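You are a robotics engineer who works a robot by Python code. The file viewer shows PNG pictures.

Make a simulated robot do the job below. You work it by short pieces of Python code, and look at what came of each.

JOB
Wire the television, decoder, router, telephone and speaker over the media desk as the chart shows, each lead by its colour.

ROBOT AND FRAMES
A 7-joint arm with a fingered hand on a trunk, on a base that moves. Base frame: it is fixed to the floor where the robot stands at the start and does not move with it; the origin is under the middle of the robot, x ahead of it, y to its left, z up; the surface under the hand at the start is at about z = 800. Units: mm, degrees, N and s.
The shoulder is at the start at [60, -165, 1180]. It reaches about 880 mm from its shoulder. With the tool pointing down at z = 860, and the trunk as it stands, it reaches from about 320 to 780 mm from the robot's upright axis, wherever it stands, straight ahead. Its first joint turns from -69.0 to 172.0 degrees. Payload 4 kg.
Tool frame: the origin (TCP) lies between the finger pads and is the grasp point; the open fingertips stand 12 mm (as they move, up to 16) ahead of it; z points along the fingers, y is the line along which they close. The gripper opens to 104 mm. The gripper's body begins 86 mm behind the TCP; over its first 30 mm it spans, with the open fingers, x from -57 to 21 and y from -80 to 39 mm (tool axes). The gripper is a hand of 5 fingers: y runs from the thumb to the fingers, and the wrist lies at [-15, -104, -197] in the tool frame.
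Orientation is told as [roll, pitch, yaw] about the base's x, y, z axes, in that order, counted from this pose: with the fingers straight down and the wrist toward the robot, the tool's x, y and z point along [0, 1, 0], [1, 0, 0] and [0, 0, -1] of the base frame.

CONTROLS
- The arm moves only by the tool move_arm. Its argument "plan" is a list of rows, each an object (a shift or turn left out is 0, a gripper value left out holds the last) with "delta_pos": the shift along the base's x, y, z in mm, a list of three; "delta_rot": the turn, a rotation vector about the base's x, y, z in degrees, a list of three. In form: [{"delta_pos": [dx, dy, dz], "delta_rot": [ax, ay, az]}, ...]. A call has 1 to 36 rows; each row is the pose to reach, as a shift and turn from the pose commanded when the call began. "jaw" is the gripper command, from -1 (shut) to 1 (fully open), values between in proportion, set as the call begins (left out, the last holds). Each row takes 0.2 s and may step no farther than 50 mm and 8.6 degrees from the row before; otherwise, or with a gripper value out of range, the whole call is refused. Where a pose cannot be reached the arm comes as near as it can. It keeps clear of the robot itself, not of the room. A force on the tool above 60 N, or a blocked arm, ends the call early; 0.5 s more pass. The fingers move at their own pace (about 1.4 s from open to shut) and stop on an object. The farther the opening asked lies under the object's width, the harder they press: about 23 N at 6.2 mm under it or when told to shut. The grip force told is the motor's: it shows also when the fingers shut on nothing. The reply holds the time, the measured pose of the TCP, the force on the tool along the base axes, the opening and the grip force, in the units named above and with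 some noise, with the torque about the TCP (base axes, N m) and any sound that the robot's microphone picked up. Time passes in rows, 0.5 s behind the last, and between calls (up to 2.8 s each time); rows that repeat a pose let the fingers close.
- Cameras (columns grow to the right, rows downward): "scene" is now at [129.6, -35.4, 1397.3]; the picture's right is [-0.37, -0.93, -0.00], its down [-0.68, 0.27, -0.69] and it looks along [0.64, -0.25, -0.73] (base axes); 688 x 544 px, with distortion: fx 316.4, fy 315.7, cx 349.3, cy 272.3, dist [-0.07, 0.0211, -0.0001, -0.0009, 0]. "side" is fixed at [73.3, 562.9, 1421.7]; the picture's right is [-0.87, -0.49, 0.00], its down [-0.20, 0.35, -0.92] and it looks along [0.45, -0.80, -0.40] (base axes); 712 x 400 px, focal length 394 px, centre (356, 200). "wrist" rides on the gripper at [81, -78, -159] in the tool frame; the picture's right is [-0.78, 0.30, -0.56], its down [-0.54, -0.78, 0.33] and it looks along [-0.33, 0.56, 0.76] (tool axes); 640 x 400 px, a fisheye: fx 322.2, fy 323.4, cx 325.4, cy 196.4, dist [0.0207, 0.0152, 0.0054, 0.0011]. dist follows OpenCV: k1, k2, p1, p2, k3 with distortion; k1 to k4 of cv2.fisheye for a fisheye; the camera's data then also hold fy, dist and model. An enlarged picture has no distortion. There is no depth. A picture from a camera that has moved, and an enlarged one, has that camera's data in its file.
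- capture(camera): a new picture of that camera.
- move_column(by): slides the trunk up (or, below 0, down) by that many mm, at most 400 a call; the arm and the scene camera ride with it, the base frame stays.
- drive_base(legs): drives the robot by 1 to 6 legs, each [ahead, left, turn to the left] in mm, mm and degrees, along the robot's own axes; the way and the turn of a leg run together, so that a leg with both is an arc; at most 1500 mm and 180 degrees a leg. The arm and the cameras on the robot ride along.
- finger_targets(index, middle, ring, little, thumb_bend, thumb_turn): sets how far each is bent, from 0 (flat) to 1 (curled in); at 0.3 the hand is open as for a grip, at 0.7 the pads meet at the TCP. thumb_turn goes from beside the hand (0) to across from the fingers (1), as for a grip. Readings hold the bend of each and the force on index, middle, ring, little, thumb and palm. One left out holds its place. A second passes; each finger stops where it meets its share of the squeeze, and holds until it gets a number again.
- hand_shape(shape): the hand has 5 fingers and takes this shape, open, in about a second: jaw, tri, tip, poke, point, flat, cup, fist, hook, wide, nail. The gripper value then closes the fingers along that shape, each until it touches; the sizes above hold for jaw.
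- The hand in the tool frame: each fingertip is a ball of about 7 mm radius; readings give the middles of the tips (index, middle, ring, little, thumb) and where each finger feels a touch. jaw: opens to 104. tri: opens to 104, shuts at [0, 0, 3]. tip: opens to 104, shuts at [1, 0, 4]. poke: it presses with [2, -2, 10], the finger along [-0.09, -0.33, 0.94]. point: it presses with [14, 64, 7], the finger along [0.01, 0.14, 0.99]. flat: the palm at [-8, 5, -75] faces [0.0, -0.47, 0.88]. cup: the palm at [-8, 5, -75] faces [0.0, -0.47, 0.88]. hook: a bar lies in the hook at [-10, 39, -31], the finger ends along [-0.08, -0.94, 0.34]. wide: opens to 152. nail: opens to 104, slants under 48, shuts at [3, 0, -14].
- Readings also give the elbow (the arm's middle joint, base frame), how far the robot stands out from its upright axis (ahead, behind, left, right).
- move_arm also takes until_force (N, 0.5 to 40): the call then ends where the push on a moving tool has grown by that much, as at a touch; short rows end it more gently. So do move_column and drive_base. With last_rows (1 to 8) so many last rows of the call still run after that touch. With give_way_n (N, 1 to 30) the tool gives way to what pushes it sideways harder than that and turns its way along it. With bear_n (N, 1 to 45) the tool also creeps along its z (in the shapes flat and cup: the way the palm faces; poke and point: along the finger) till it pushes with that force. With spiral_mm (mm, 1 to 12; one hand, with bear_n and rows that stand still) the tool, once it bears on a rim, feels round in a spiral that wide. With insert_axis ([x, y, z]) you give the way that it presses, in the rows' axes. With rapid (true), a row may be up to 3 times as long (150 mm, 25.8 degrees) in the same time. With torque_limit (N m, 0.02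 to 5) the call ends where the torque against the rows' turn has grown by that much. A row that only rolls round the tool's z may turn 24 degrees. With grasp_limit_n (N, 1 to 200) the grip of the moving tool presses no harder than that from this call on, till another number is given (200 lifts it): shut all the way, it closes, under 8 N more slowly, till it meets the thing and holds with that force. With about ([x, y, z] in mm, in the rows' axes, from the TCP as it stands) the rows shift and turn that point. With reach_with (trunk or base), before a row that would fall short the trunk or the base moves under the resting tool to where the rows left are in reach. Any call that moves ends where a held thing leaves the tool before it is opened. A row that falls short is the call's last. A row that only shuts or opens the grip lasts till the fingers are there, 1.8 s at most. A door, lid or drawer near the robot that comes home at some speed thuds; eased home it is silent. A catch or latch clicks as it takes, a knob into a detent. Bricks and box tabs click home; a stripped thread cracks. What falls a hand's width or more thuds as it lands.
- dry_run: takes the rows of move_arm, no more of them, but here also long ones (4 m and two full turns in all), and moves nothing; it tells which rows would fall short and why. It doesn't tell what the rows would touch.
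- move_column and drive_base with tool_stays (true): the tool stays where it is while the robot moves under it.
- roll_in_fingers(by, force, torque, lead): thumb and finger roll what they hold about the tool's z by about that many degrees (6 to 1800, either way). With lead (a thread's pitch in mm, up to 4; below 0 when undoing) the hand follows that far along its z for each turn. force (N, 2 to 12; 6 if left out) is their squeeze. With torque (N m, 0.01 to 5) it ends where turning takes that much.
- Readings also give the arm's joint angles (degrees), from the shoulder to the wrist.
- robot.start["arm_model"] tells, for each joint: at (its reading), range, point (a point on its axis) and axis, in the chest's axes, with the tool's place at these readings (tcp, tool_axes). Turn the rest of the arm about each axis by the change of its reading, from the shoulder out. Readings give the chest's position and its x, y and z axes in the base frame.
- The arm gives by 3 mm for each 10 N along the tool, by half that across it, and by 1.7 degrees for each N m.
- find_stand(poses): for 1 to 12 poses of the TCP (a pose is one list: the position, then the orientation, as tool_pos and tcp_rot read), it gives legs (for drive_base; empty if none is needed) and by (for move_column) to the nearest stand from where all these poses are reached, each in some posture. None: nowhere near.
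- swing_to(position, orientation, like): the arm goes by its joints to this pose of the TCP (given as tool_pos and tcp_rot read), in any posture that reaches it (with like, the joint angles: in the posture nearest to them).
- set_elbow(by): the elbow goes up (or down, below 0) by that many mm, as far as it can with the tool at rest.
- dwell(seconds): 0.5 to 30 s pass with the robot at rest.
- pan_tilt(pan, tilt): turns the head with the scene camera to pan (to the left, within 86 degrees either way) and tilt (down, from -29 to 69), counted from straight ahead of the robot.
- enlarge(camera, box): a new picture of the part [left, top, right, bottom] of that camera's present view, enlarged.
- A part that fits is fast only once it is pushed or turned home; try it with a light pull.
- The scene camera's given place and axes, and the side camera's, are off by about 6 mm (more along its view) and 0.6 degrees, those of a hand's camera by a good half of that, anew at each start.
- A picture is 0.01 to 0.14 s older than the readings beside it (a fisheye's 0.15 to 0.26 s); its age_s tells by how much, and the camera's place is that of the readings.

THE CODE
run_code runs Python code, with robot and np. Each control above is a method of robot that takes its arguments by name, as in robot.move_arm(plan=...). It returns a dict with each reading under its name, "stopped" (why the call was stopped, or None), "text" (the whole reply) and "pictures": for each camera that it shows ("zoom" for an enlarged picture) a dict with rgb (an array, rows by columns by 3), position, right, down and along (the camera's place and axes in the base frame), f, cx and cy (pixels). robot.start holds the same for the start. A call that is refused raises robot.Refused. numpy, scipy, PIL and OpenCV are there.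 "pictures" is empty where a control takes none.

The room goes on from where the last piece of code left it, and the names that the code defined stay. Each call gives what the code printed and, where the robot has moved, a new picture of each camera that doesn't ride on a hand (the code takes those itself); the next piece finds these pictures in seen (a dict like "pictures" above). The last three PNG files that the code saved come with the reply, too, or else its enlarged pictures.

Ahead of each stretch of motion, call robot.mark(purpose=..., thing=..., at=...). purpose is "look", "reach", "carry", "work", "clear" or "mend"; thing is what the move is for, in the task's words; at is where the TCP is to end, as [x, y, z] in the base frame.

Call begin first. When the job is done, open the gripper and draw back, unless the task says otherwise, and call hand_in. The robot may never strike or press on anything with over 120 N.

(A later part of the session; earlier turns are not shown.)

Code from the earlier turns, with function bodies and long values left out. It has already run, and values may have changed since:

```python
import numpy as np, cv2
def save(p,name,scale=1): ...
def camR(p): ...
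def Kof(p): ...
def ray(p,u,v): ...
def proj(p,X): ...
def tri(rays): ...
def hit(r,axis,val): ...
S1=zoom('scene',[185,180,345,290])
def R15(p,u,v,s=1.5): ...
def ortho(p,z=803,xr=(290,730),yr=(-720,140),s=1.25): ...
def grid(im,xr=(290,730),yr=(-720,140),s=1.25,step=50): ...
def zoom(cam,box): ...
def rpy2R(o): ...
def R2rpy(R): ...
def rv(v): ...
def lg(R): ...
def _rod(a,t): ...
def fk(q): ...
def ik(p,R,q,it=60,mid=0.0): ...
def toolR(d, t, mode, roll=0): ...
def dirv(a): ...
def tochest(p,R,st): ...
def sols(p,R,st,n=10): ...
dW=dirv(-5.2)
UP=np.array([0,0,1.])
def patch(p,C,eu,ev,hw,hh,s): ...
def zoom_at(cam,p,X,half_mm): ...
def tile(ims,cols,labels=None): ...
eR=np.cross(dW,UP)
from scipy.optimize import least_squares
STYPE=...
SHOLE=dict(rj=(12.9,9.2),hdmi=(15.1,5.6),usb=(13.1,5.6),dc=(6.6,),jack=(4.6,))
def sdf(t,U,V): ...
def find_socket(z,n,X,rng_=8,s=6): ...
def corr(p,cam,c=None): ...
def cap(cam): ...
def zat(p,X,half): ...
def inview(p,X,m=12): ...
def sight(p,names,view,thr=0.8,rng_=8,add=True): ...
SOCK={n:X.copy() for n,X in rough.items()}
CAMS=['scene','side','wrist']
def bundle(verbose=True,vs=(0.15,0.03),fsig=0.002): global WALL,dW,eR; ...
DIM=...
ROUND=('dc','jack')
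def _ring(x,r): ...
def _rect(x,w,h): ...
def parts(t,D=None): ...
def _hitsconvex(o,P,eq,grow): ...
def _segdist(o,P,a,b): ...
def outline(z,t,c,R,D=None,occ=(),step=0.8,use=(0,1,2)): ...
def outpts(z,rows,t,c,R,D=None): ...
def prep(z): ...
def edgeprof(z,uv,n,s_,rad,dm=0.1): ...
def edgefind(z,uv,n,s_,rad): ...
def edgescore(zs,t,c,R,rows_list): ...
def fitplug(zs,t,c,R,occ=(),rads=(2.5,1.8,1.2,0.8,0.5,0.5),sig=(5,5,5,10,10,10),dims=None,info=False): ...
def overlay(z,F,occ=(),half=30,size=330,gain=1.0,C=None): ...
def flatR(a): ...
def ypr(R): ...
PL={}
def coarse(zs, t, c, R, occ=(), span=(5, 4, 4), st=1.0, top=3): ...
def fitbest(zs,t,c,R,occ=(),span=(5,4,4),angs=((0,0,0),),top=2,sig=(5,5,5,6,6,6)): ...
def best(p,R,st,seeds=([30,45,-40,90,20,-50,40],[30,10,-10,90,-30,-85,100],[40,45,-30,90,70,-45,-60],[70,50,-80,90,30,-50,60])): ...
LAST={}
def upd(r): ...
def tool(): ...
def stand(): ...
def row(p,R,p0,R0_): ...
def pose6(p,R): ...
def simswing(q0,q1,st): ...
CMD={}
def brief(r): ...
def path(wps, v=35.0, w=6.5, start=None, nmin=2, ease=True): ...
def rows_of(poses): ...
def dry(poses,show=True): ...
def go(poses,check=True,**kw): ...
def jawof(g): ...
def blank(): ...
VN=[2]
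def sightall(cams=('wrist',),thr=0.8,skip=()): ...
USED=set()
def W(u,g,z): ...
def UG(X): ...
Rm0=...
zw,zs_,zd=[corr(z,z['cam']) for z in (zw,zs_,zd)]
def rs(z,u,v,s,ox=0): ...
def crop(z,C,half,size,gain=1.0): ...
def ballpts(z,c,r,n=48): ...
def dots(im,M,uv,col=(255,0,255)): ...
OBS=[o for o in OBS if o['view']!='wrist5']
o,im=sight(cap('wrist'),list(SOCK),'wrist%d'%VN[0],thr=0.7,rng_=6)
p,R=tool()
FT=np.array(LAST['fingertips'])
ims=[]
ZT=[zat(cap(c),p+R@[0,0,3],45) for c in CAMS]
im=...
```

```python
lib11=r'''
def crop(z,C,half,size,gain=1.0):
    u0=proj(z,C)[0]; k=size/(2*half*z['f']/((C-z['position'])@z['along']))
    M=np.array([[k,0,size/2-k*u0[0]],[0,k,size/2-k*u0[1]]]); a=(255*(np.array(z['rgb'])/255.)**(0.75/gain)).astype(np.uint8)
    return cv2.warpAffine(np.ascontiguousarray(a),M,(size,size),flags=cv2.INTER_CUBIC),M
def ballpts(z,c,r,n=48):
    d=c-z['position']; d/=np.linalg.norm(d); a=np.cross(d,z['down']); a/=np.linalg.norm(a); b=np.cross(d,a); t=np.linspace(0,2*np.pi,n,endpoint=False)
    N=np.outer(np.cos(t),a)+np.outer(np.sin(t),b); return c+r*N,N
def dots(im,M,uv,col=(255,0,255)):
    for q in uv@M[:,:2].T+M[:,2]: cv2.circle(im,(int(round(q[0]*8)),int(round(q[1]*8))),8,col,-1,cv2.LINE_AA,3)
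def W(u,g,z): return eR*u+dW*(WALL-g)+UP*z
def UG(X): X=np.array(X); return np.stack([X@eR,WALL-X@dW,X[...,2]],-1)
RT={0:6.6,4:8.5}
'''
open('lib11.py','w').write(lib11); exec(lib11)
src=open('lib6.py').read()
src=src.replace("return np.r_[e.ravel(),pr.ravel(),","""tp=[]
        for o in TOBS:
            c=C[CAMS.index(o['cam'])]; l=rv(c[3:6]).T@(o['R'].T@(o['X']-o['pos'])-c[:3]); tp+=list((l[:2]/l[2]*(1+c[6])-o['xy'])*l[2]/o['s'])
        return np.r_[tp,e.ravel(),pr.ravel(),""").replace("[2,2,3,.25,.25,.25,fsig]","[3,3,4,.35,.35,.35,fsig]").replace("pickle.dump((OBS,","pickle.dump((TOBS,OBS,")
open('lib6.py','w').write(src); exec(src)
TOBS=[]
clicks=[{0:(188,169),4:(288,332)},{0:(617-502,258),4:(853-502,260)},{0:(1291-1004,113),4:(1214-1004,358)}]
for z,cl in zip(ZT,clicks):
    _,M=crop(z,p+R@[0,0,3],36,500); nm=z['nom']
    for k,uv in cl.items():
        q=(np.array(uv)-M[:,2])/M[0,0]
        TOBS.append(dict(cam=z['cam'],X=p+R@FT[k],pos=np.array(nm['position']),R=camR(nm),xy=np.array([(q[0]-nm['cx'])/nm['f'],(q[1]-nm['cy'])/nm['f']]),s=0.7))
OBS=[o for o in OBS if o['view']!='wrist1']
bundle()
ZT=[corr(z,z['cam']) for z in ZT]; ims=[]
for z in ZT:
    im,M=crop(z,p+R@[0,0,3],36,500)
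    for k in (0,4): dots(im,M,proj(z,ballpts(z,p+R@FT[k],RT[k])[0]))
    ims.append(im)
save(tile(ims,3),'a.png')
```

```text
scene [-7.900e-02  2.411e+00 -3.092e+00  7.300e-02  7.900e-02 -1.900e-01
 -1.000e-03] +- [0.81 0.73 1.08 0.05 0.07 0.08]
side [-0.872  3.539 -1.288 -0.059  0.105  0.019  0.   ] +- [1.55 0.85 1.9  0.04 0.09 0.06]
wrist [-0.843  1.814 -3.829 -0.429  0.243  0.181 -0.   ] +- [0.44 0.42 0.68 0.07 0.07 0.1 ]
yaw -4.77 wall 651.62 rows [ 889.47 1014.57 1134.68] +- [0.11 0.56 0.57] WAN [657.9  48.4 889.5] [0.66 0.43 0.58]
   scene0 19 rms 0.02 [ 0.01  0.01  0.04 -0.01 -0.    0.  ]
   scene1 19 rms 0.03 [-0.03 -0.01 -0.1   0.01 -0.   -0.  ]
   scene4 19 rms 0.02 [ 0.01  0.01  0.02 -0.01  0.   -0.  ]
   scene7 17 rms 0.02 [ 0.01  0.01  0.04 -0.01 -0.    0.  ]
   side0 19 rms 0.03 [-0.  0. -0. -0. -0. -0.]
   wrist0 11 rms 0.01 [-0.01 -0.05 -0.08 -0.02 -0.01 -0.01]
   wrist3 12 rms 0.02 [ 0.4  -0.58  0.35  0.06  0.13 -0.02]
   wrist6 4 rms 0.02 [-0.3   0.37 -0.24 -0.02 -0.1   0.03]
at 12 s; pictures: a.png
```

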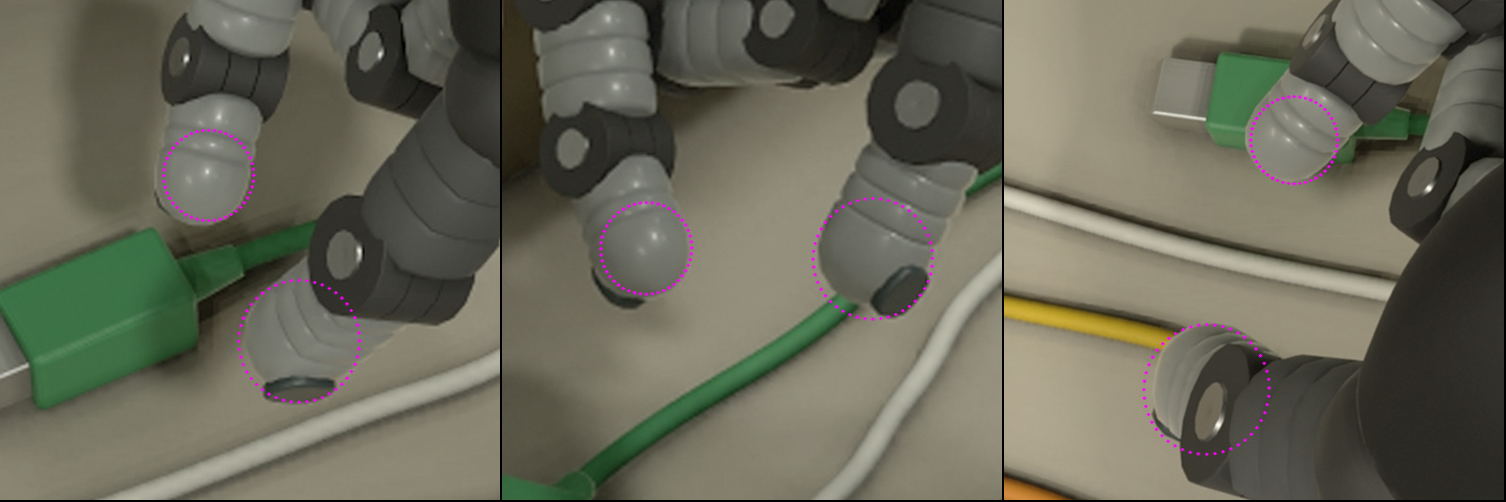

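```python
zw,zs_,zd=[corr(z,z['cam']) for z in (zw,zs_,zd)]
for n,a,b,c in [('iPIP',(269,267),(1074,258),(431,175)),('iDIP',(247,346),(1082,317),(366,245)),('itip',(257,400),(1105,355),(352,313)),('tIP',(322,433),(1204,301),(302,482)),('mDIP',(330,343),(1154,271),(440,338)),('knuck',(333,140),(1096,128),(570,68))]:
    X,e=tri([rs(zs_,*a,1.1),rs(zd,*b,1.1,714),rs(zw,*c,1.3)]); print(n,(R.T@(X-p)).round(1),np.round(e,1))
lib12=r'''
HS=np.array([[2,27.5,-8.5,7.8],[4.5,34,-32,8.2],[8,31,-55,9.5],[11,27,-76,11],[12,20,-84,12],[10,0,-100,13],[5,-25,-120,18],
 [-9,29,-30,8],[-8.5,3,-29.5,7.8],[-9,27,-58,9.5],[-9,26,-82,11],[-27,27,-36,8],[-25.5,1,-36,7.8],[-28,24,-82,11],[-43,22,-52,8],[-39,0,-48,7.8],[-47,18,-86,11],[-44,-10,-100,14],
 [0,-30,-13,9.5],[2,-35,-42,11],[6,-33,-70,15],[-15,-55,-135,36],[-15,-80,-165,40],[-15,-104,-197,48],[81,-78,-159,10],[87,-88,-173,24],[50,-80,-165,12]],float)
BOX=dict(router=(-135,160,868,958,0),phone=(190,340,868,958,0),handset=(335,372,868,962,27),hub=(398,635,868,958,0),outlet=(-125,62,993,1083,0),dec=(112,388,993,1083,0),spk=(438,625,993,1083,0),tv=(185,635,1113,1420,0))
def boxd(P,b):
    lo=np.array([b[0],-57,b[2]]); hi=np.array([b[1],b[4],b[3]]); q=np.maximum(lo-P,P-hi)
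    return np.linalg.norm(np.maximum(q,0),axis=1)+np.minimum(q.max(1),0)
DESK=799.6
def clear(p,R,extra=True):
    P=UG(p+HS[:,:3]@R.T); o={n:(boxd(P,b)-HS[:,3]).min() for n,b in BOX.items()}
    o['board']=(P[:,1]+55-HS[:,3]).min()
    if extra:
        for n in USED:
            u,g,z=UG(SOCK[n]); o['plug'+n]=(boxd(P,(u-10,u+10,z-7,z+7,38))-HS[:,3]).min()
    k=min(o,key=o.get); return round(o[k],1),k,round((P[:,2]-HS[:,3]).min()-DESK,1)
TIPC=np.array([0,0,3.4])
'''
open('lib12.py','w').write(lib12); exec(lib12)
n='greenL'; zs=[zat(cap(c),PL[n]['c'],45) for c in CAMS[:2]]
F=fitbest(zs,'rj',PL[n]['c']+[-2,0,2],flatR(96.5),sig=(5,5,5,2,2,6)); PL[n]=F; print(F['c'].round(1),UG(F['c']).round(1),ypr(F['R']).round(1),F['q'])
for yaw in (96,90,84):
  for t in (35,40):
    for roll in (0,4,7,10):
      o=[]
      for back in (0,4):
        Rg=toolR(dirv(yaw),t,'A',roll); c=F['c']-F['R'][:,0]*back; c[2]=DESK+8.7+15*np.sin(np.radians(roll))
        o.append(clear(c-Rg@TIPC,Rg))
      print(yaw,t,roll,o)
Z=zat(cap('scene'),W(200,80,800),330); save(grid(ortho(corr(robot.start['pictures']['scene'],'scene'),xr=(450,700),yr=(-350,100),s=2.2),xr=(450,700),yr=(-350,100),s=2.2),'a.png')
```

```text
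iPIP [ 12.9  34.4 -34.3] [0.4 0.2 0.4]
iDIP [  9.8  27.5 -10. ] [0.6 0.7 0.1]
itip [ 0.9 19.5  3.5] [0.3 0.9 0.6]
tIP [  9.5 -30.6 -17.9] [0.5 0.4 0.7]
mDIP [ -0.6   3.2 -31.6] [1.1 0.5 0.7]
knuck [ 24.5  23.1 -85.5] [0.6 1.  1.4]
[ 607.5 -168.   806.3] [116.8  32.3 806.3] [96.2  0.6 -1. ] [0.93, 0.9]
96 35 0 [(np.float64(-12.1), 'router', np.float64(11.8)), (np.float64(-12.9), 'router', np.float64(11.8))]
96 35 4 [(np.float64(-16.9), 'router', np.float64(10.9)), (np.float64(-17.7), 'router', np.float64(10.9))]
96 35 7 [(np.float64(-20.4), 'router', np.float64(10.2)), (np.float64(-20.7), 'router', np.float64(10.2))]
96 35 10 [(np.float64(-20.0), 'router', np.float64(9.5)), (np.float64(-19.5), 'router', np.float64(9.5))]
96 40 0 [(np.float64(-13.2), 'router', np.float64(11.3)), (np.float64(-13.4), 'router', np.float64(11.3))]
96 40 4 [(np.float64(-17.8), 'router', np.float64(10.4)), (np.float64(-14.3), 'router', np.float64(10.4))]
96 40 7 [(np.float64(-17.2), 'router', np.float64(9.7)), (np.float64(-14.9), 'router', np.float64(9.7))]
96 40 10 [(np.float64(-16.1), 'router', np.float64(9.0)), (np.float64(-15.5), 'router', np.float64(9.0))]
90 35 0 [(np.float64(-8.7), 'router', np.float64(11.8)), (np.float64(-9.5), 'router', np.float64(11.8))]
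90 35 4 [(np.float64(-13.6), 'router', np.float64(10.9)), (np.float64(-14.4), 'router', np.float64(10.9))]
90 35 7 [(np.float64(-17.2), 'router', np.float64(10.2)), (np.float64(-16.8), 'router', np.float64(10.2))]
90 35 10 [(np.float64(-19.5), 'router', np.float64(9.5)), (np.float64(-17.1), 'router', np.float64(9.5))]
90 40 0 [(np.float64(-9.2), 'router', np.float64(11.3)), (np.float64(-9.6), 'router', np.float64(11.3))]
90 40 4 [(np.float64(-13.9), 'router', np.float64(10.4)), (np.float64(-10.4), 'router', np.float64(10.4))]
90 40 7 [(np.float64(-14.6), 'router', np.float64(9.7)), (np.float64(-10.7), 'router', np.float64(9.7))]
90 40 10 [(np.float64(-14.9), 'router', np.float64(9.0)), (np.float64(-11.0), 'router', np.float64(9.0))]
84 35 0 [(np.float64(-5.0), 'router', np.float64(11.8)), (np.float64(-5.7), 'router', np.float64(11.8))]
84 35 4 [(np.float64(-9.9), 'router', np.float64(10.9)), (np.float64(-10.6), 'router', np.float64(10.9))]
84 35 7 [(np.float64(-13.5), 'router', np.float64(10.2)), (np.float64(-12.9), 'router', np.float64(10.2))]
84 35 10 [(np.float64(-16.8), 'router', np.float64(9.5)), (np.float64(-12.9), 'router', np.float64(9.5))]
84 40 0 [(np.float64(-4.8), 'router', np.float64(11.3)), (np.float64(-4.3), 'router', np.float64(11.3))]
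84 40 4 [(np.float64(-9.5), 'router', np.float64(10.4)), (np.float64(-6.9), 'router', np.float64(10.4))]
84 40 7 [(np.float64(-10.8), 'router', np.float64(9.7)), (np.float64(-6.9), 'router', np.float64(9.7))]
84 40 10 [(np.float64(-10.7), 'router', np.float64(9.0)), (np.float64(-6.8), 'router', np.float64(9.0))]
at 12 s; pictures: a.png
```

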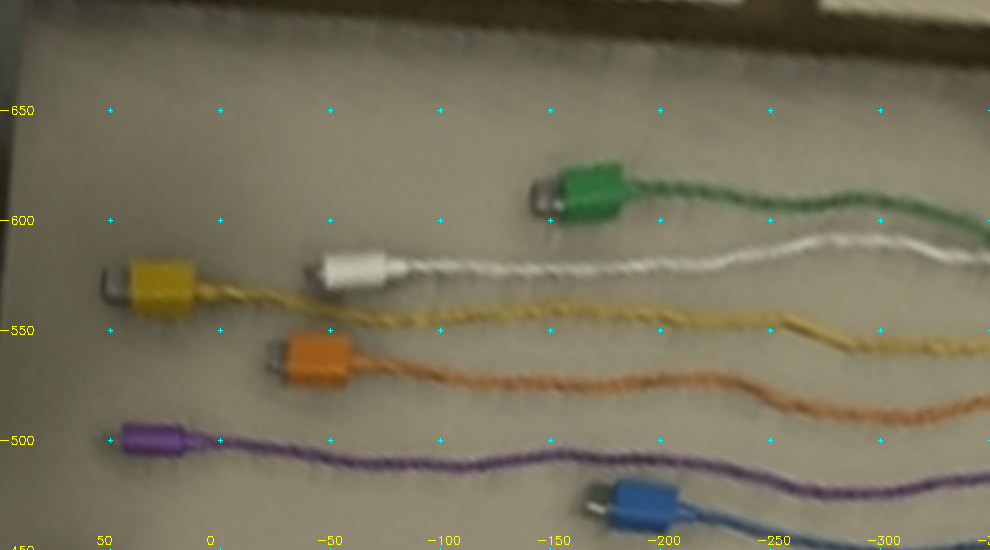

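```python
src=open('lib12.py').read().replace("return round(o[k],1),k,round((P[:,2]-HS[:,3]).min()-DESK,1)","return round(float(o[k]),1),k,round(float((P[:,2]-HS[:,3]).min()-DESK),1)")
src=src.replace("[[2,27.5,-8.5,7.8],[4.5,34,-32,8.2],[8,31,-55,9.5],[11,27,-76,11],[12,20,-84,12]","[[2,27.5,-10,7.8],[4.5,34.4,-34.3,8.2],[6.5,32.5,-46,9],[8,31,-57,9.5],[10,29,-68,9.5],[11.5,27,-79,10],[12,20,-86,12]")
open('lib12.py','w').write(src); exec(src)
for yaw in (96,91,86):
  for t in (40,46):
    for roll in (0,-4,-7,-10):
      o=[]
      for back in (0,4):
        Rg=toolR(dirv(yaw),t,'A',roll); c=F['c']-F['R'][:,0]*back; c[2]=DESK+8.7-15*np.sin(np.radians(roll))
        o.append(clear(c-Rg@TIPC,Rg))
      print(yaw,t,roll,o)
zz=zat(cap('scene'),W(175,0,910),70); save(np.ascontiguousarray(patch(corr(S1,'scene'),W(130,0,900),eR,-UP,60,60,5)),'a.png')
zz=zat(cap('side'),W(175,0,910),80); im=np.ascontiguousarray(patch(zz,W(175,0,900),eR,-UP,60,60,5))
for u in range(120,240,10):
    for z in range(850,960,10): cv2.drawMarker(im,(int((u-115)*5),int((960-z)*5)),(255,0,0) if (u%50==0 or z%50==0) else (255,255,0),cv2.MARKER_CROSS,4,1)
save(im,'a.png')
```

```text
96 40 0 [(-12.5, 'router', 11.8), (-10.9, 'router', 11.8)]
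96 40 -4 [(-8.6, 'router', 10.7), (-9.4, 'router', 10.7)]
96 40 -7 [(-5.8, 'router', 9.8), (-6.2, 'router', 9.8)]
96 40 -10 [(-4.5, 'router', 9.0), (-5.2, 'router', 9.0)]
96 46 0 [(-7.8, 'router', 8.3), (-6.6, 'router', 8.3)]
96 46 -4 [(-9.5, 'router', 9.5), (-9.5, 'router', 9.5)]
96 46 -7 [(-7.0, 'router', 8.7), (-7.8, 'router', 8.7)]
96 46 -10 [(-3.9, 'router', 7.8), (-4.6, 'router', 7.8)]
91 40 0 [(-9.9, 'router', 11.8), (-10.7, 'router', 11.8)]
91 40 -4 [(-5.6, 'router', 10.7), (-6.4, 'router', 10.7)]
91 40 -7 [(-4.0, 'router', 9.8), (-4.6, 'router', 9.8)]
91 40 -10 [(-2.0, 'router', 9.0), (-2.7, 'router', 9.0)]
91 46 0 [(-6.6, 'router', 8.3), (-5.9, 'router', 8.3)]
91 46 -4 [(-6.6, 'router', 9.5), (-6.2, 'router', 9.5)]
91 46 -7 [(-3.5, 'router', 8.7), (-4.0, 'phone', 8.7)]
91 46 -10 [(-1.6, 'router', 7.8), (-2.2, 'router', 7.8)]
86 40 0 [(-6.8, 'router', 11.8), (-7.5, 'router', 11.8)]
86 40 -4 [(-2.6, 'router', 10.7), (-3.2, 'router', 10.7)]
86 40 -7 [(-1.6, 'router', 9.8), (-2.3, 'router', 9.8)]
86 40 -10 [(0.8, 'router', 9.0), (0.0, 'router', 9.0)]
86 46 0 [(-5.5, 'router', 8.3), (-3.6, 'router', 8.3)]
86 46 -4 [(-2.8, 'router', 9.5), (-1.8, 'router', 9.5)]
86 46 -7 [(0.1, 'router', 8.7), (-0.5, 'router', 8.7)]
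86 46 -10 [(1.1, 'router', 7.8), (0.4, 'router', 7.8)]
at 12 s; pictures: a.png
```

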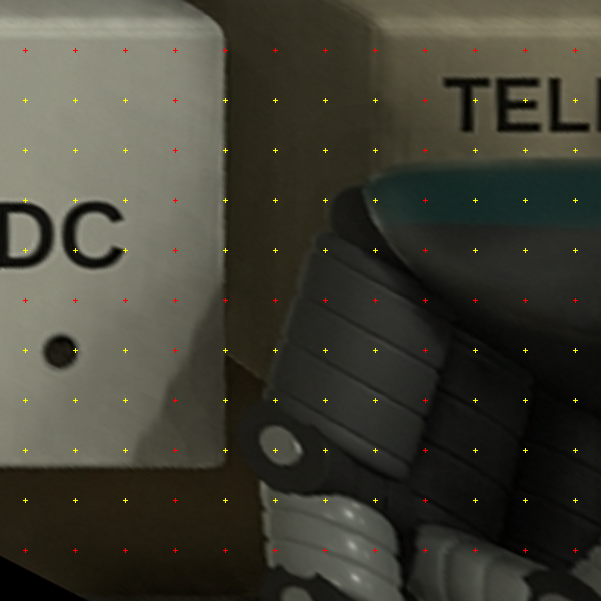

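```python
for k in ('router','phone','hub'):
    b=list(BOX[k]); b[2]=866.5; b[3]=956; BOX[k]=tuple(b)
def tipsd(p,R,F,g=None):
    FT=np.array(LAST['fingertips']); o=[]
    for k in (0,4):
        l=F['R'].T@(p+R@FT[k]-F['c']); q=np.abs(l)-F['D'][:3]/2
        o.append(round(float(np.linalg.norm(np.maximum(q,0))+min(q.max(),0)-RT[k]),1)); o.append(round(float((p+R@FT[k])[2]-RT[k]-DESK),1))
    return o
F=PL['greenL']
def gp(out,up,roll,yaw=83,t=43,back=1):
    Rg=toolR(dirv(yaw),t,'A',roll); c=F['c']-F['R'][:,0]*back-dW*out; c[2]=DESK+up
    return c-Rg@TIPC,Rg
wp=[gp(8,34,-15),gp(2,21,-12),gp(2,11.3,-5.5)]
p,R=tool(); CMD.update(p=p,R=R)
for a,b in path(wp,v=6,w=3): print(UG(a).round(1),clear(a,b),tipsd(a,b,F))
```

```text
[134.2  67.1 867.7] (12.6, 'phone', 62.7) [42.3, 54.3, 67.5, 61.8]
[133.   65.8 867.1] (14.4, 'phone', 63.4) [42.1, 54.5, 65.3, 60.1]
[131.8  64.5 866.2] (15.7, 'router', 64.0) [41.9, 54.6, 62.9, 58.2]
[130.6  63.1 865.2] (16.8, 'router', 64.3) [41.5, 54.5, 60.3, 56.2]
[129.4  61.6 864. ] (17.1, 'router', 64.4) [41.0, 54.2, 57.3, 53.9]
[128.1  60.  862.4] (17.0, 'router', 63.1) [40.3, 53.7, 54.1, 51.4]
[126.9  58.2 860.6] (16.9, 'router', 59.7) [39.4, 52.8, 50.4, 48.5]
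[125.5  56.1 858.2] (16.5, 'router', 55.8) [38.0, 51.4, 46.2, 45.2]
[124.1  53.7 855.2] (15.9, 'router', 51.3) [35.9, 49.3, 41.3, 41.2]
[122.7  50.7 851.1] (14.7, 'router', 45.6) [32.6, 46.2, 35.1, 36.1]
[121.5  47.5 846.5] (13.0, 'router', 39.8) [28.6, 42.2, 28.8, 30.8]
[120.6  44.4 841.7] (10.7, 'router', 34.3) [24.2, 37.9, 22.8, 25.7]
[120.2  41.3 836.9] (8.0, 'router', 29.2) [19.6, 33.2, 17.1, 20.7]
[120.   38.3 832. ] (4.7, 'router', 24.6) [15.1, 28.1, 12.0, 16.0]
[120.1  35.7 826.9] (2.2, 'router', 20.1) [10.7, 22.6, 7.7, 11.3]
[120.1  34.6 821.3] (2.3, 'router', 15.6) [6.1, 16.3, 5.7, 6.4]
[120.1  34.4 816.7] (2.4, 'router', 12.6) [3.1, 10.7, 5.8, 2.8]
[120.1  34.4 814.3] (0.8, 'router', 11.3) [2.4, 7.7, 6.0, 1.2]
[120.1  34.4 813.4] (0.4, 'router', 10.9) [2.4, 6.4, 6.1, 0.6]
at 12 s; pictures: none, as the robot has not moved
```

```python
res=[]
for yaw in (76,80,84):
  for t in (34,38,42,46,49):
    for roll in (-4,-7):
      o=[]
      for back in (-5,0,5):
        a,b=gp(2.5,9.2-20*np.sin(np.radians(roll)),roll,yaw,t,back); o.append(clear(a,b))
      print(yaw,t,roll,[k[0] for k in o],o[1][1:],tipsd(a,b,F))
```

```text
76 34 -4 [3.8, 2.8, 1.9] ('router', 12.6) [1.1, 5.3, 5.9, 0.4]
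76 34 -7 [5.6, 4.8, 4.0] ('router', 12.0) [1.1, 7.3, 5.8, 0.4]
76 38 -4 [4.4, 3.4, 2.5] ('router', 11.9) [1.1, 5.3, 5.9, 0.4]
76 38 -7 [6.7, 5.9, 5.2] ('router', 11.3) [1.1, 7.3, 5.8, 0.4]
76 42 -4 [5.2, 4.3, 3.4] ('router', 11.2) [1.2, 5.2, 5.9, 0.4]
76 42 -7 [7.5, 6.5, 5.6] ('router', 10.6) [1.1, 7.3, 5.8, 0.3]
76 46 -4 [6.4, 5.6, 5.2] ('router', 10.4) [1.2, 5.2, 5.9, 0.4]
76 46 -7 [8.1, 7.2, 6.6] ('router', 9.8) [1.1, 7.3, 5.8, 0.3]
76 49 -4 [7.6, 6.8, 7.1] ('router', 7.1) [1.2, 5.2, 5.9, 0.4]
76 49 -7 [8.9, 8.0, 8.0] ('router', 8.1) [1.1, 7.2, 5.8, 0.3]
80 34 -4 [1.7, 0.7, -0.2] ('router', 12.6) [1.6, 5.3, 6.3, 0.4]
80 34 -7 [4.1, 3.3, 2.5] ('router', 12.0) [1.5, 7.3, 6.2, 0.4]
80 38 -4 [2.0, 1.1, 0.1] ('router', 11.9) [1.6, 5.3, 6.3, 0.4]
80 38 -7 [4.8, 3.8, 2.8] ('router', 11.3) [1.5, 7.3, 6.2, 0.4]
80 42 -4 [2.7, 1.8, 0.9] ('router', 11.2) [1.6, 5.2, 6.3, 0.4]
80 42 -7 [4.9, 3.9, 3.0] ('router', 10.6) [1.5, 7.3, 6.2, 0.3]
80 46 -4 [3.9, 3.1, 2.4] ('router', 10.4) [1.6, 5.2, 6.3, 0.4]
80 46 -7 [5.4, 4.5, 3.7] ('router', 9.8) [1.6, 7.3, 6.2, 0.3]
80 49 -4 [5.1, 4.3, 4.3] ('router', 7.1) [1.6, 5.2, 6.3, 0.4]
80 49 -7 [6.1, 5.2, 5.0] ('router', 8.1) [1.6, 7.2, 6.2, 0.3]
84 34 -4 [-0.3, -1.3, -2.2] ('router', 12.6) [2.0, 5.3, 6.7, 0.4]
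84 34 -7 [2.7, 1.7, 0.8] ('router', 12.0) [1.9, 7.3, 6.6, 0.4]
84 38 -4 [-0.2, -1.2, -2.1] ('router', 11.9) [2.0, 5.3, 6.7, 0.4]
84 38 -7 [2.5, 1.5, 0.6] ('router', 11.3) [1.9, 7.3, 6.6, 0.4]
84 42 -4 [0.4, -0.5, -1.3] ('router', 11.2) [2.0, 5.2, 6.7, 0.4]
84 42 -7 [2.4, 1.5, 0.5] ('router', 10.6) [1.9, 7.3, 6.6, 0.3]
84 46 -4 [1.6, 0.8, 0.1] ('router', 10.4) [2.0, 5.2, 6.7, 0.4]
84 46 -7 [2.8, 1.9, 1.0] ('router', 9.8) [1.9, 7.3, 6.6, 0.3]
84 49 -4 [2.1, 2.1, 1.9] ('router', 7.1) [2.0, 5.2, 6.7, 0.4]
84 49 -7 [3.4, 2.6, 2.1] ('router', 8.1) [1.9, 7.2, 6.6, 0.3]
at 12 s; pictures: none, as the robot has not moved
```

```python
lib13=r'''
def hold(poses,n=2): return list(poses)+[poses[-1]]*n
def sync():
    p,R=tool(); CMD.update(p=p,R=R); return p,R
def fingers(p=None,R=None):
    if p is None: p,R=tool()
    FT=np.array(LAST['fingertips']); i,t=FT[0],FT[4]
    caps=[(i,i+[2,8,-13.3],7.0),(i+[2,8,-13.3],[4.5,i[1]*0.3+28.5,-34.3],8.3),([4.5,i[1]*0.3+28.5,-34.3],[11.5,27,-79],10),
          (t,t+[0.5,-9.3,-21.3],9.0),(t+[0.5,-9.3,-21.3],[2,t[1]*0.4-26,-45],10.5),([2,t[1]*0.4-26,-45],[6,-30,-80],15.5),
          ([-8.5,3,-31.5],[-9,29,-30],8),([-8.5,3,-31.5],FT[1],7.5),([-25.5,1,-38],[-27,27,-36],8),([-25.5,1,-38],FT[2],7.5),([-39,0,-48],[-43,22,-52],8),
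          ([-9,29,-30],[-9,26,-82],10),([-27,27,-36],[-28,24,-82],10),([-43,22,-52],[-47,18,-86],10),
          ([8,18,-88],[-42,14,-92],15),([5,-15,-105],[-40,-15,-108],22),([-15,-50,-130],[-15,-104,-197],42)]
    return [(p+R@np.array(a,float),p+R@np.array(b,float),r) for a,b,r in caps]
def tipsd(p,R,F):
    FT=np.array(LAST['fingertips']); o=[]
    for k in (0,4):
        l=F['R'].T@(p+R@FT[k]-F['c']); q=np.abs(l)-F['D'][:3]/2
        d=np.linalg.norm(np.maximum(q,0))+min(q.max(),0) if F['t'] not in ROUND else np.hypot(max(q[0],0),np.hypot(l[1],l[2])-F['D'][1]/2)
        o.append(round(float(d-RT[k]),1)); o.append(round(float((p+R@FT[k])[2]-RT[k]-DESK),1))
    return o
def views(X,half=50,cams=CAMS):
    o=[]
    for c in cams:
        p=cap(c)
        if inview(p,X): o.append(zat(p,X,half))
    return o
def show(zs,F,name='a.png',occ=(),half=36,size=420,tips=True,C=None,sock=None,gain=1.0):
    ims=[]; p,R=tool(); FT=np.array(LAST['fingertips']); C=F['c'] if C is None else C
    for z in zs:
        im,M=crop(z,C,half,size,gain)
        rows=outline(z,F['t'],F['c'],F['R'],None,occ,step=1.3); dots(im,M,outpts(z,rows,F['t'],F['c'],F['R'])[0])
        if tips:
            for k in (0,4): dots(im,M,proj(z,ballpts(z,p+R@FT[k],RT[k],20)[0]),(0,255,255))
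        if sock: 
            h=SHOLE[STYPE[sock]]; t=np.linspace(0,2*np.pi,12,endpoint=False)
            q=np.stack([np.cos(t),np.sin(t)],1)*h[0]/2 if len(h)==1 else np.array([[a*h[0]/2,b*h[1]/2] for a in (-1,0,1) for b in (-1,0,1) if a or b])
            dots(im,M,proj(z,SOCK[sock]+np.outer(q[:,0],eR)+np.outer(q[:,1],UP)),(255,255,0))
        ims.append(im)
    save(tile(ims,3),name)
'''
open('lib13.py','w').write(lib13); exec(lib13)
sync()
wp=[gp(8,36,-13,79,45,0),gp(2.5,21,-11,78,45,0)]
ps=path(wp,v=18,w=6); print([clear(a,b)[0] for a,b in ps])
go(hold(ps,3)); p,R=tool(); print('err',(p-wp[-1][0]).round(1),lg(R@wp[-1][1].T).round(2),clear(p,R),tipsd(p,R,F))
zs=views(F['c']+[0,0,8]); show(zs,F,occ=fingers(),C=F['c']+[0,0,8])
zz=zat(cap('side'),p+R@[0,20,-45],80); save(zz,'b.png')
```

```text
[13.8, 17.0, 17.8, 17.4, 15.3, 8.8, 4.6, 5.4]
t 14.6 pos [604.0, -172.3, 824.9] rot [45.1, -11.0, -12.2] F [0.8, -0.4, 0.0] gap 25.3 grip 0.1 q [21, 43, -45, 77, 85, -8, 12]  
err [-0.  -2.3  1.9] [ 0.1  -0.02 -0.18] (4.5, 'router', 19.1) [8.3, 19.9, 6.9, 10.2]
at 15 s; pictures: scene, side, a.png, b.png
```

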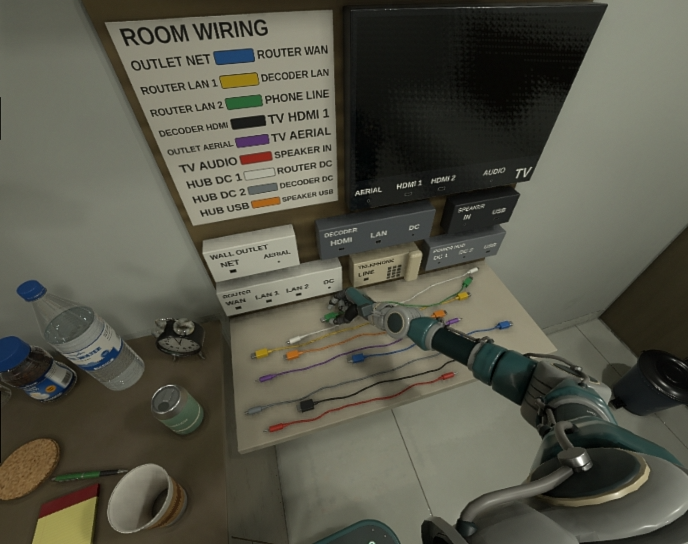

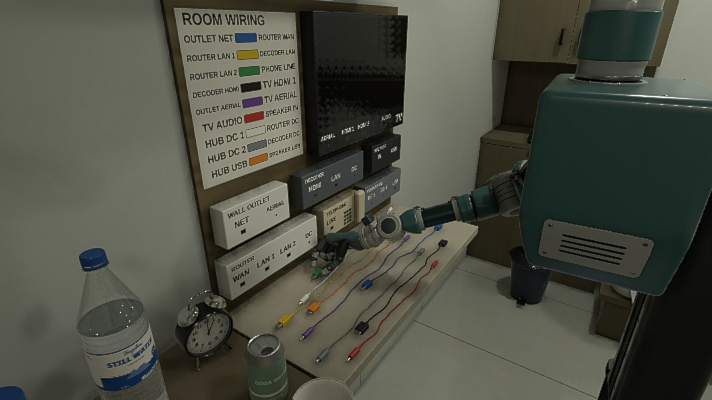

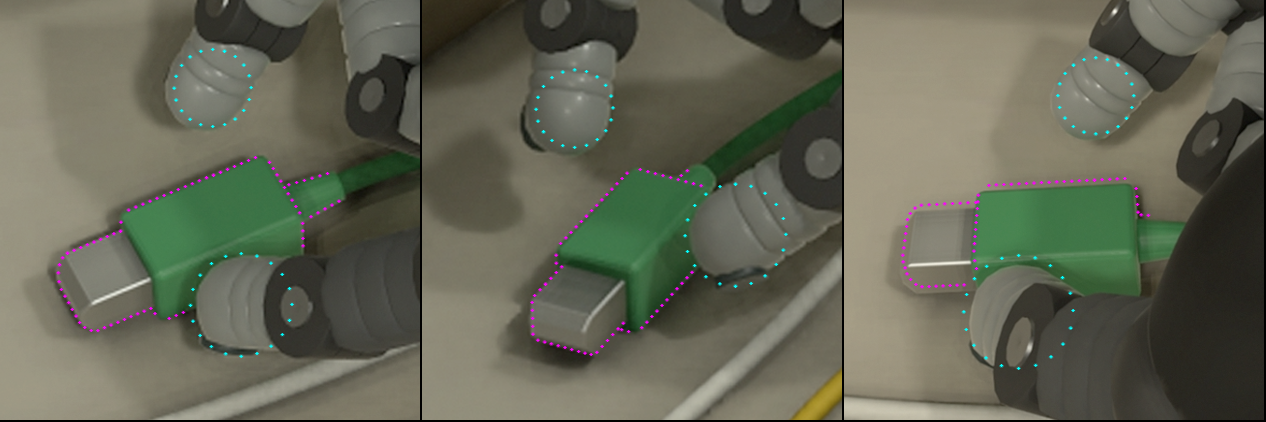

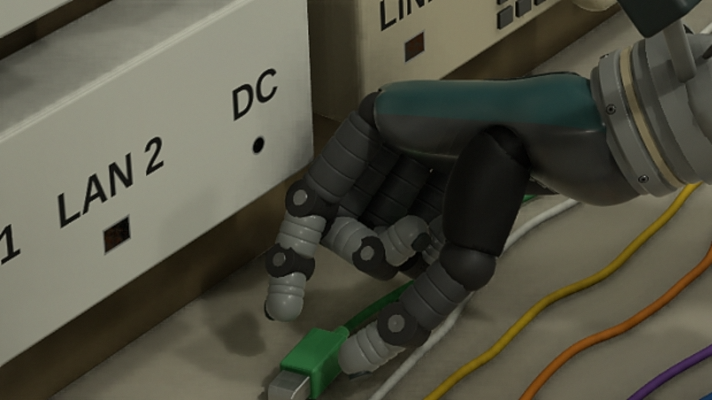

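```python
lib14=r'''
def go(poses,check=True,**kw):
    # rows count from CMD (either the true aim, or the measured pose after sync); AIM tracks the true aim
    if check and not dry(poses,False):
        dry(poses); raise RuntimeError('would fall short')
    rows=rows_of(poses); r=robot.move_arm(plan=rows,**kw); brief(r); p,R=tool()
    if r['stopped'] or 'bear_n' in kw or 'give_way_n' in kw: AIM.update(p=p,R=R)
    else: AIM.update(p=AIM['p']+rows[-1]['delta_pos'],R=rv(rows[-1]['delta_rot'])@AIM['R'])
    CMD.update(AIM)
    print('    err to target',(p-poses[-1][0]).round(1),lg(R@poses[-1][1].T).round(1),'bias',(p-AIM['p']).round(1),lg(R@AIM['R'].T).round(1))
    return r
def dry(poses,show=True):
    t=robot.dry_run(plan=rows_of(poses[:36]))['text'].split('\n')[0]
    if show: print('dry:',len(poses),t)
    return t.startswith('every row')
'''
open('lib14.py','w').write(lib14); exec(lib14)
AIM=dict(p=wp[-1][0]-np.array([0.7,2.15,-2.05]),R=wp[-1][1])
sync()
tg=gp(2.5,10.3,-5,78,45,0); print(clear(*tg),tipsd(*tg,F))
r=go(hold(path([tg],v=4,w=2),1),until_force=2.5); p,R=tool(); print(clear(p,R),tipsd(p,R,F),LAST['finger forces'],LAST['fingertips'][0],LAST['fingertips'][4]); print(r['text'][:300])
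zs=views(F['c']); show(zs,F,occ=fingers())
```

```text
(4.7, 'router', 9.7) [1.4, 5.2, 6.1, -0.3]
t 16.0 pos [603.6, -169.9, 813.5] rot [45.0, -4.9, -11.9] F [0.6, -0.4, 1.3] gap 25.6 grip 0.0 q [23, 42, -46, 75, 82, -13, 18]  
    err to target [-0.7  0.2  1.2] [0.  0.1 0.1] bias [-0.   0.1  1.1] [ 0.1  0.1 -0.1]
(4.8, 'router', 11.0) [0.7, 6.4, 5.4, 1.3] [0.0, 0.1, 0.0, 0.1, 2.1, 0.0] [-0.4, 19.4, 3.2] [-0.5, -19.5, 2.9]
time: 16.0
tool_pos: [603.6, -169.9, 813.5]
tcp_rot: [45.0, -4.9, -11.9]
contact_force: [0.6, -0.4, 1.3]
ft_torque: [0.04, 0.08, 0.03]
finger_gap: 25.6
finger_force: 0.0
shape: tip
bend: [0.59, 0.93, 0.95, 0.96, 0.6, 1.0]
finger forces: [0.0, 0.1, 0.0, 0.1, 2.1, 0.0]
fingertips: [[-0.4, 19.4, 3.2],
at 16 s; pictures: scene, side, a.png
```

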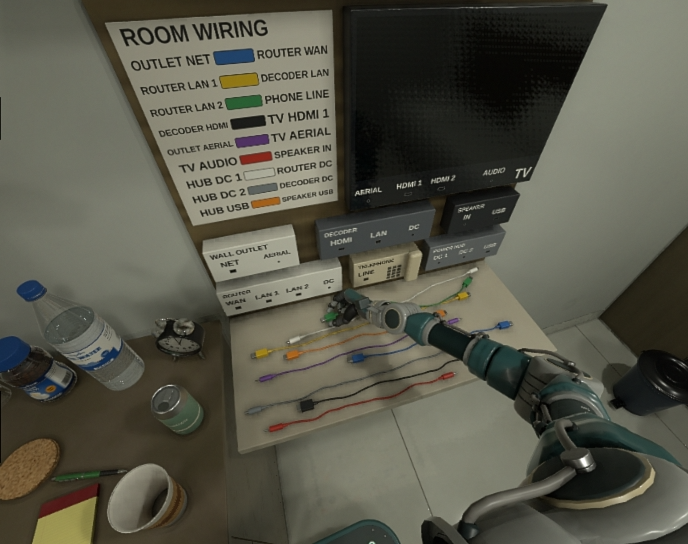

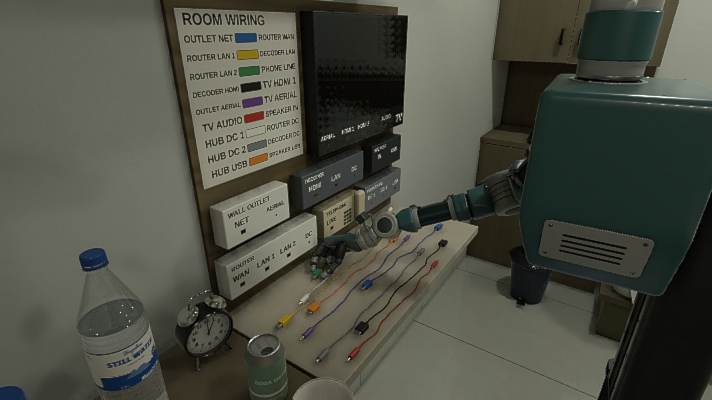

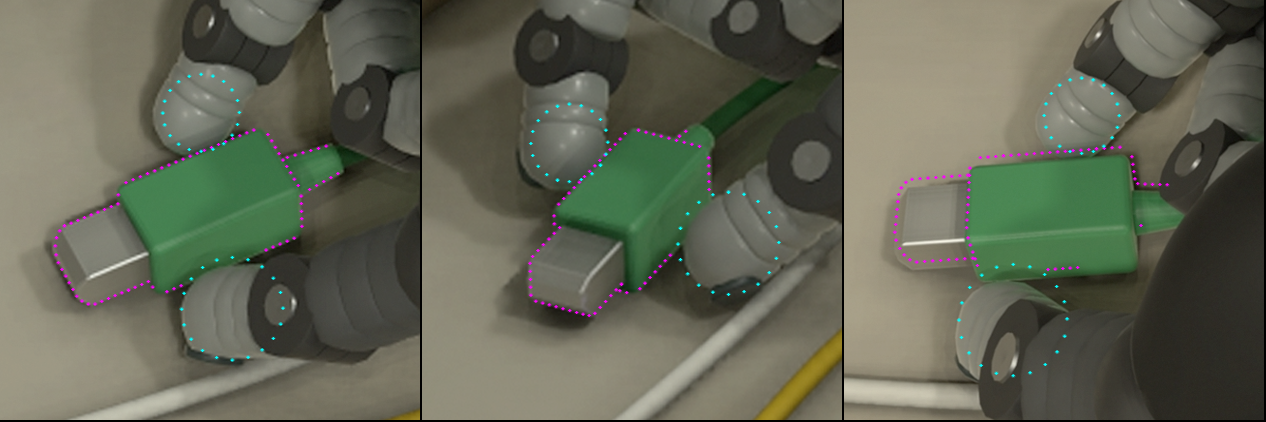

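```python
print(r['text']); print([k for k in r])
X=p+R@np.array(LAST['fingertips'][4]); print(X)
zs=views(X,25); save(tile([crop(z,X,20,420)[0] for z in zs],3),'a.png')
```

```text
time: 16.0
tool_pos: [603.6, -169.9, 813.5]
tcp_rot: [45.0, -4.9, -11.9]
contact_force: [0.6, -0.4, 1.3]
ft_torque: [0.04, 0.08, 0.03]
finger_gap: 25.6
finger_force: 0.0
shape: tip
bend: [0.59, 0.93, 0.95, 0.96, 0.6, 1.0]
finger forces: [0.0, 0.1, 0.0, 0.1, 2.1, 0.0]
fingertips: [[-0.4, 19.4, 3.2], [-8.8, -4.2, -46.8], [-25.7, -6.6, -55.9], [-36.7, -8.2, -62.0], [-0.5, -19.5, 2.9]]
touch: [-, -, -, -, [-5.4, -22.3, 10.1]]
joint angles: [23.3, 42.1, -45.9, 74.6, 82.4, -12.9, 18.2]
elbow: [178.6, -383.2, 1058.0]
joints allow a turn about the tool's z of: [0.0, 0.0]
trunk travel left (down, up): [-787.0, 123.0]
robot x, y, heading: [-4.0, 1.9, 0.0]
stands out: [643.0, 240.0, 240.0, 463.0]
chest position: [1.9, -3.6, 1290.9]
chest axes: [[1.0, -0.0001, -0.0018], [0.0001, 1.0, 0.0031], [0.0018, -0.0031, 1.0]]
head pan, tilt: [-21.6, 46.6]
['stopped', 'text', 'time', 'tool_pos', 'tcp_rot', 'contact_force', 'ft_torque', 'finger_gap', 'finger_force', 'shape', 'bend', 'finger forces', 'fingertips', 'touch', 'joint angles', 'elbow', "joints allow a turn about the tool's z of", 'trunk travel left (down, up)', 'robot x, y, heading', 'stands out', 'chest position', 'chest axes', 'head pan, tilt', 'pictures']
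[ 585.13969292 -164.27547438  809.43899345]
at 16 s; pictures: a.png
```

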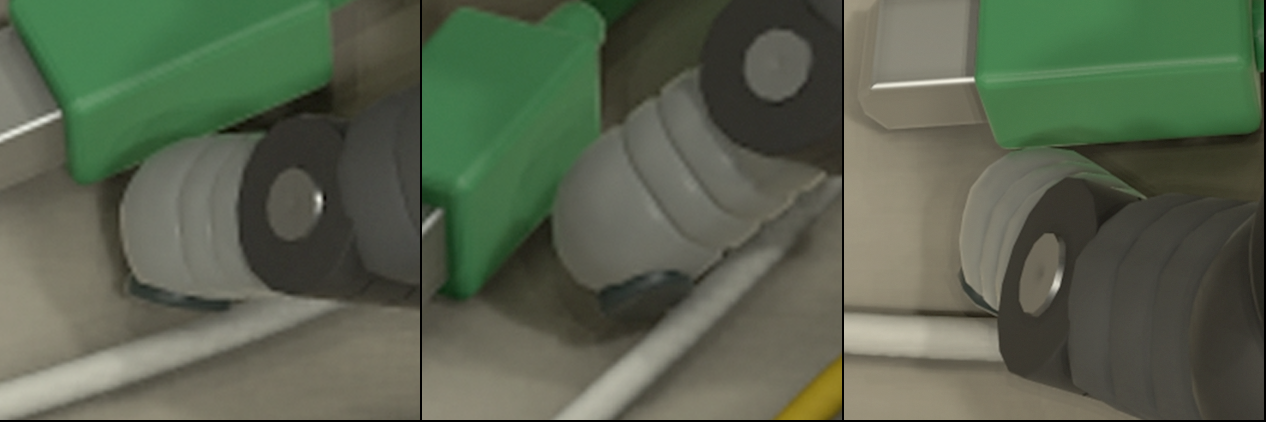

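```python
DESK=800.6; RT[4]=8.7
p,R=sync()
Rg=toolR(dirv(79),45,'A',-1.5); th=p+R@np.array([-0.2,-21.2,3.5])-dW*2.0; th[2]=DESK+9.3
pg=th-Rg@np.array([-0.2,-21.2,3.5]); print(pg,clear(pg,Rg),(pg+Rg@[-0.4,19.4,3.2])[2]-DESK)
go(hold(path([(pg,Rg)],v=3,w=2),1),until_force=4); print(LAST['finger forces'])
robot.mark(purpose='carry',thing='green lead, left plug',at=(SOCK['LINE']-14*dW).round().tolist())
r=go([(CMD['p'],CMD['R'])]*3,jaw=-1); print(LAST['finger forces'],LAST['fingertips'][0],LAST['fingertips'][4],LAST.get('touch'))
zs=views(F['c']); G=fitbest(zs,'rj',F['c']-dW*4,F['R'],fingers(),angs=((0,0,0),(0,0,-6),(0,0,-12))); p,R=tool(); print(G['c'].round(1),ypr(G['R']).round(1),G['q'],(R.T@(G['c']-p)).round(1))
show(zs,G,occ=fingers())
```

```text
[ 601.92909864 -169.46202523  813.07034986] (4.1, 'router', 11.0) 10.433470548634887
t 17.2 pos [601.9, -168.4, 812.2] rot [44.9, -1.4, -11.0] F [0.2, -0.1, 2.6] gap 25.0 grip 0.0 q [25, 42, -47, 74, 83, -17, 20]  
    err to target [-0.   1.1 -0.9] [-0.1  0.1 -0. ] bias [-0.1  1.1  0.2] [ 0.   0.2 -0.1]
[0.0, 0.0, 0.0, 0.1, 1.9, 0.1]
t 19.1 pos [601.7, -168.5, 811.7] rot [44.9, -1.5, -11.0] F [-0.3, 0.4, -0.6] gap 13.4 grip 10.4 q [25, 42, -47, 74, 83, -17, 20]  
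    err to target [-0.3  1.  -0.3] [-0.   0.1 -0.1] bias [-0.3  1.  -0.3] [-0.   0.1 -0.1]
[9.4, 0.0, 0.1, 0.0, 9.4, 0.0] [1.6, 12.2, 4.1] [0.6, -14.1, 3.1] [[-0.3, 6.7, 3.6], None, None, None, [0.7, -9.4, 2.9]]
[ 601.3 -167.   806.9] [90.1  1.2 -2.1] [0.76, 0.87, 0.81] [-2.4 -0.8  4.4]
at 19 s; pictures: scene, side, a.png
```

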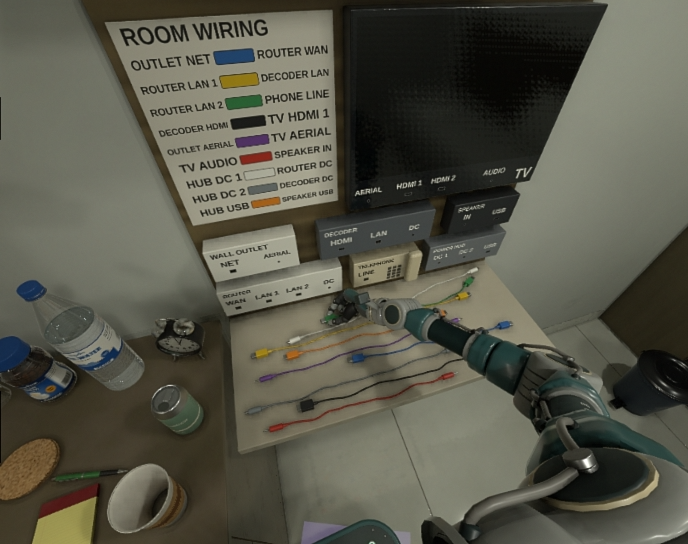

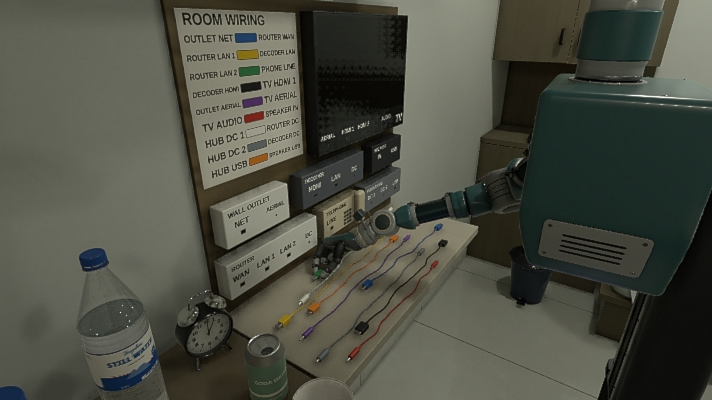

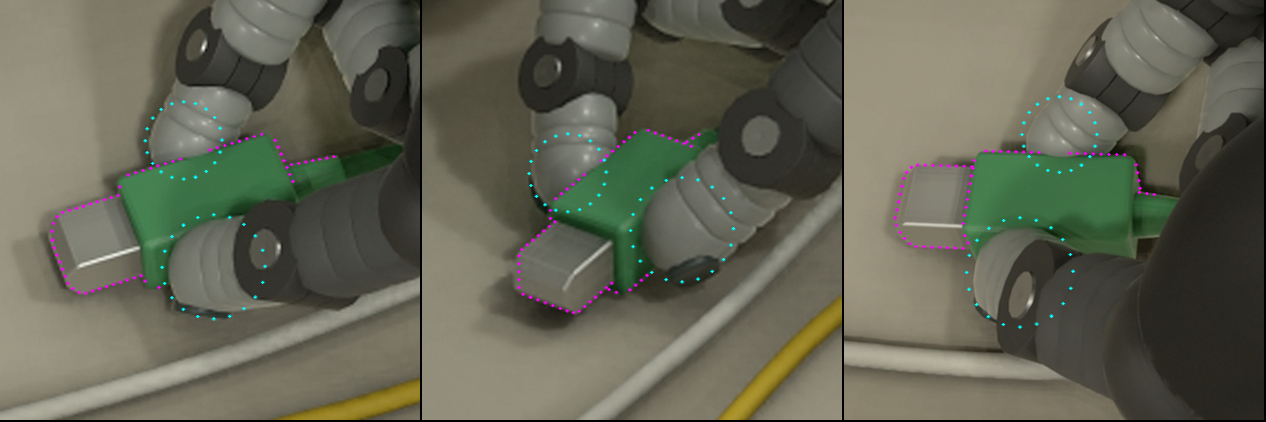

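```python
lib15=r'''
HELD={}
def sethand(G):
    p,R=tool(); HELD.update(t=G['t'],c=R.T@(G['c']-p),R=R.T@G['R'])
def plugnow():
    p,R=tool(); return p+R@HELD['c'],R@HELD['R']
def sockR(): return np.array([dW,np.cross(UP,dW),UP]).T
def toolfor(c,Rp):
    R=Rp@HELD['R'].T; return c-R@HELD['c'],R
def plugat(s,depth):
    # depth: how far the nose tip is past the face
    D=DIM[HELD['t']]; return SOCK[s]-dW*(D[0]/2+D[3]-depth)
def fixview(p,names=None):
    # correct this picture's pose by the sockets seen in it
    names=[n for n in (names or SOCK) if n not in USED and inview(p,SOCK[n])]
    names=sorted(names,key=lambda n:np.linalg.norm(SOCK[n]-tool()[0]))[:7]; ob=[]
    for n in names:
        z=zat(p,SOCK[n],40); Y,s_,im=find_socket(z,n,SOCK[n],4)
        if Y is not None and s_>0.8: l=(Y-p['position'])@camR(p); ob.append((n,l[:2]/l[2],l[2]))
    sg=np.array([.5]*3+[.12]*3) if p['cam']=='wrist' else np.array([.2]*3+[.03]*3)
    def res(x):
        o=[]
        for n,xy,d in ob:
            l=rv(x[3:]).T@((SOCK[n]-p['position'])@camR(p)-x[:3]); o+=list((l[:2]/l[2]-xy)*d/0.1)
        return np.r_[o,x/sg]
    x=least_squares(res,np.zeros(6),loss='soft_l1',f_scale=2).x if ob else np.zeros(6)
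    return x,[n for n,_,_ in ob]
def applyfix(z,x):
    z=dict(z); R=camR(z); z['position']=z['position']+R@x[:3]; z['right'],z['down'],z['along']=(R@rv(x[3:])).T; return z
def fviews(X,half=50,cams=CAMS,verbose=True):
    o=[]
    for c in cams:
        p=cap(c)
        if not inview(p,X): continue
        x,ns=fixview(p); o.append(applyfix(zat(p,X,half),x))
        if verbose: print('   ',c,len(ns),x.round(2),end=';')
    if verbose: print()
    return o
def seeheld(s=None,cams=CAMS,name='a.png',angs=((0,0,0),(0,8,0),(0,-8,0),(0,0,5),(0,0,-5)),gain=1.0,span=(3,3,3)):
    c,Rp=plugnow(); zs=fviews(c+Rp[:,0]*8,50,cams); occ=fingers()
    G=fitbest(zs,HELD['t'],c,Rp,occ,span=span,angs=angs,top=3,sig=(3,3,3,8,10,8)); G['zs']=zs
    D=DIM[G['t']]; tip=G['c']+G['R'][:,0]*(D[0]/2+D[3])
    print('plug',UG(G['c']).round(1),'moved in hand',(Rp.T@(G['c']-c)).round(1),lg(Rp.T@G['R']).round(1),'q',G['q'],'sd',G['sd'].round(2))
    if s: print('tip to socket (right, gap, up)',(UG(tip)-UG(SOCK[s])).round(2),'yaw,pitch,roll',ypr(sockR().T@G['R']).round(1))
    show(zs,G,name,occ,C=G['c']+G['R'][:,0]*10,sock=s,gain=gain); return G
def chk(ps):
    c=[clear(a,b) for a,b in ps]; k=min(c,key=lambda x:x[0]); print('rows',len(ps),'min clearance',k[:2],'desk',min(x[2] for x in c)); return k[0]
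'''
open('lib15.py','w').write(lib15); exec(lib15)
sethand(G); c,Rp=plugnow(); a0=ypr(Rp)[0]; aw=np.degrees(np.arctan2(dW[1],dW[0]))
wp=[toolfor(c-dW*14+UP*14,Rp),toolfor(W(140,75,850),flatR(65)),toolfor(W(205,72,886),flatR(15)),toolfor(plugat('LINE',-9),sockR())]
ps=path(wp); print([clear(a,b)[0] for a,b in ps]); chk(ps); print(robot.dry_run(plan=rows_of(ps))['text'])
blank()
```

```text
[13.3, 27.7, 35.8, 42.6, 46.2, 49.3, 52.4, 53.8, 56.4, 59.0, 61.6, 64.2, 66.6, 63.0, 49.8, 36.5, 30.9]
rows 17 min clearance (13.3, 'router') desk 21.9
every row is in reach
fingertips at the last pose, as now bent (base frame): [[593.0, -290.0, 892.0], [551.0, -263.0, 929.0], [536.0, -255.0, 925.0], [524.0, -252.0, 921.0], [600.0, -266.0, 893.0]]
at 19 s; pictures: scene, side, z.png
```

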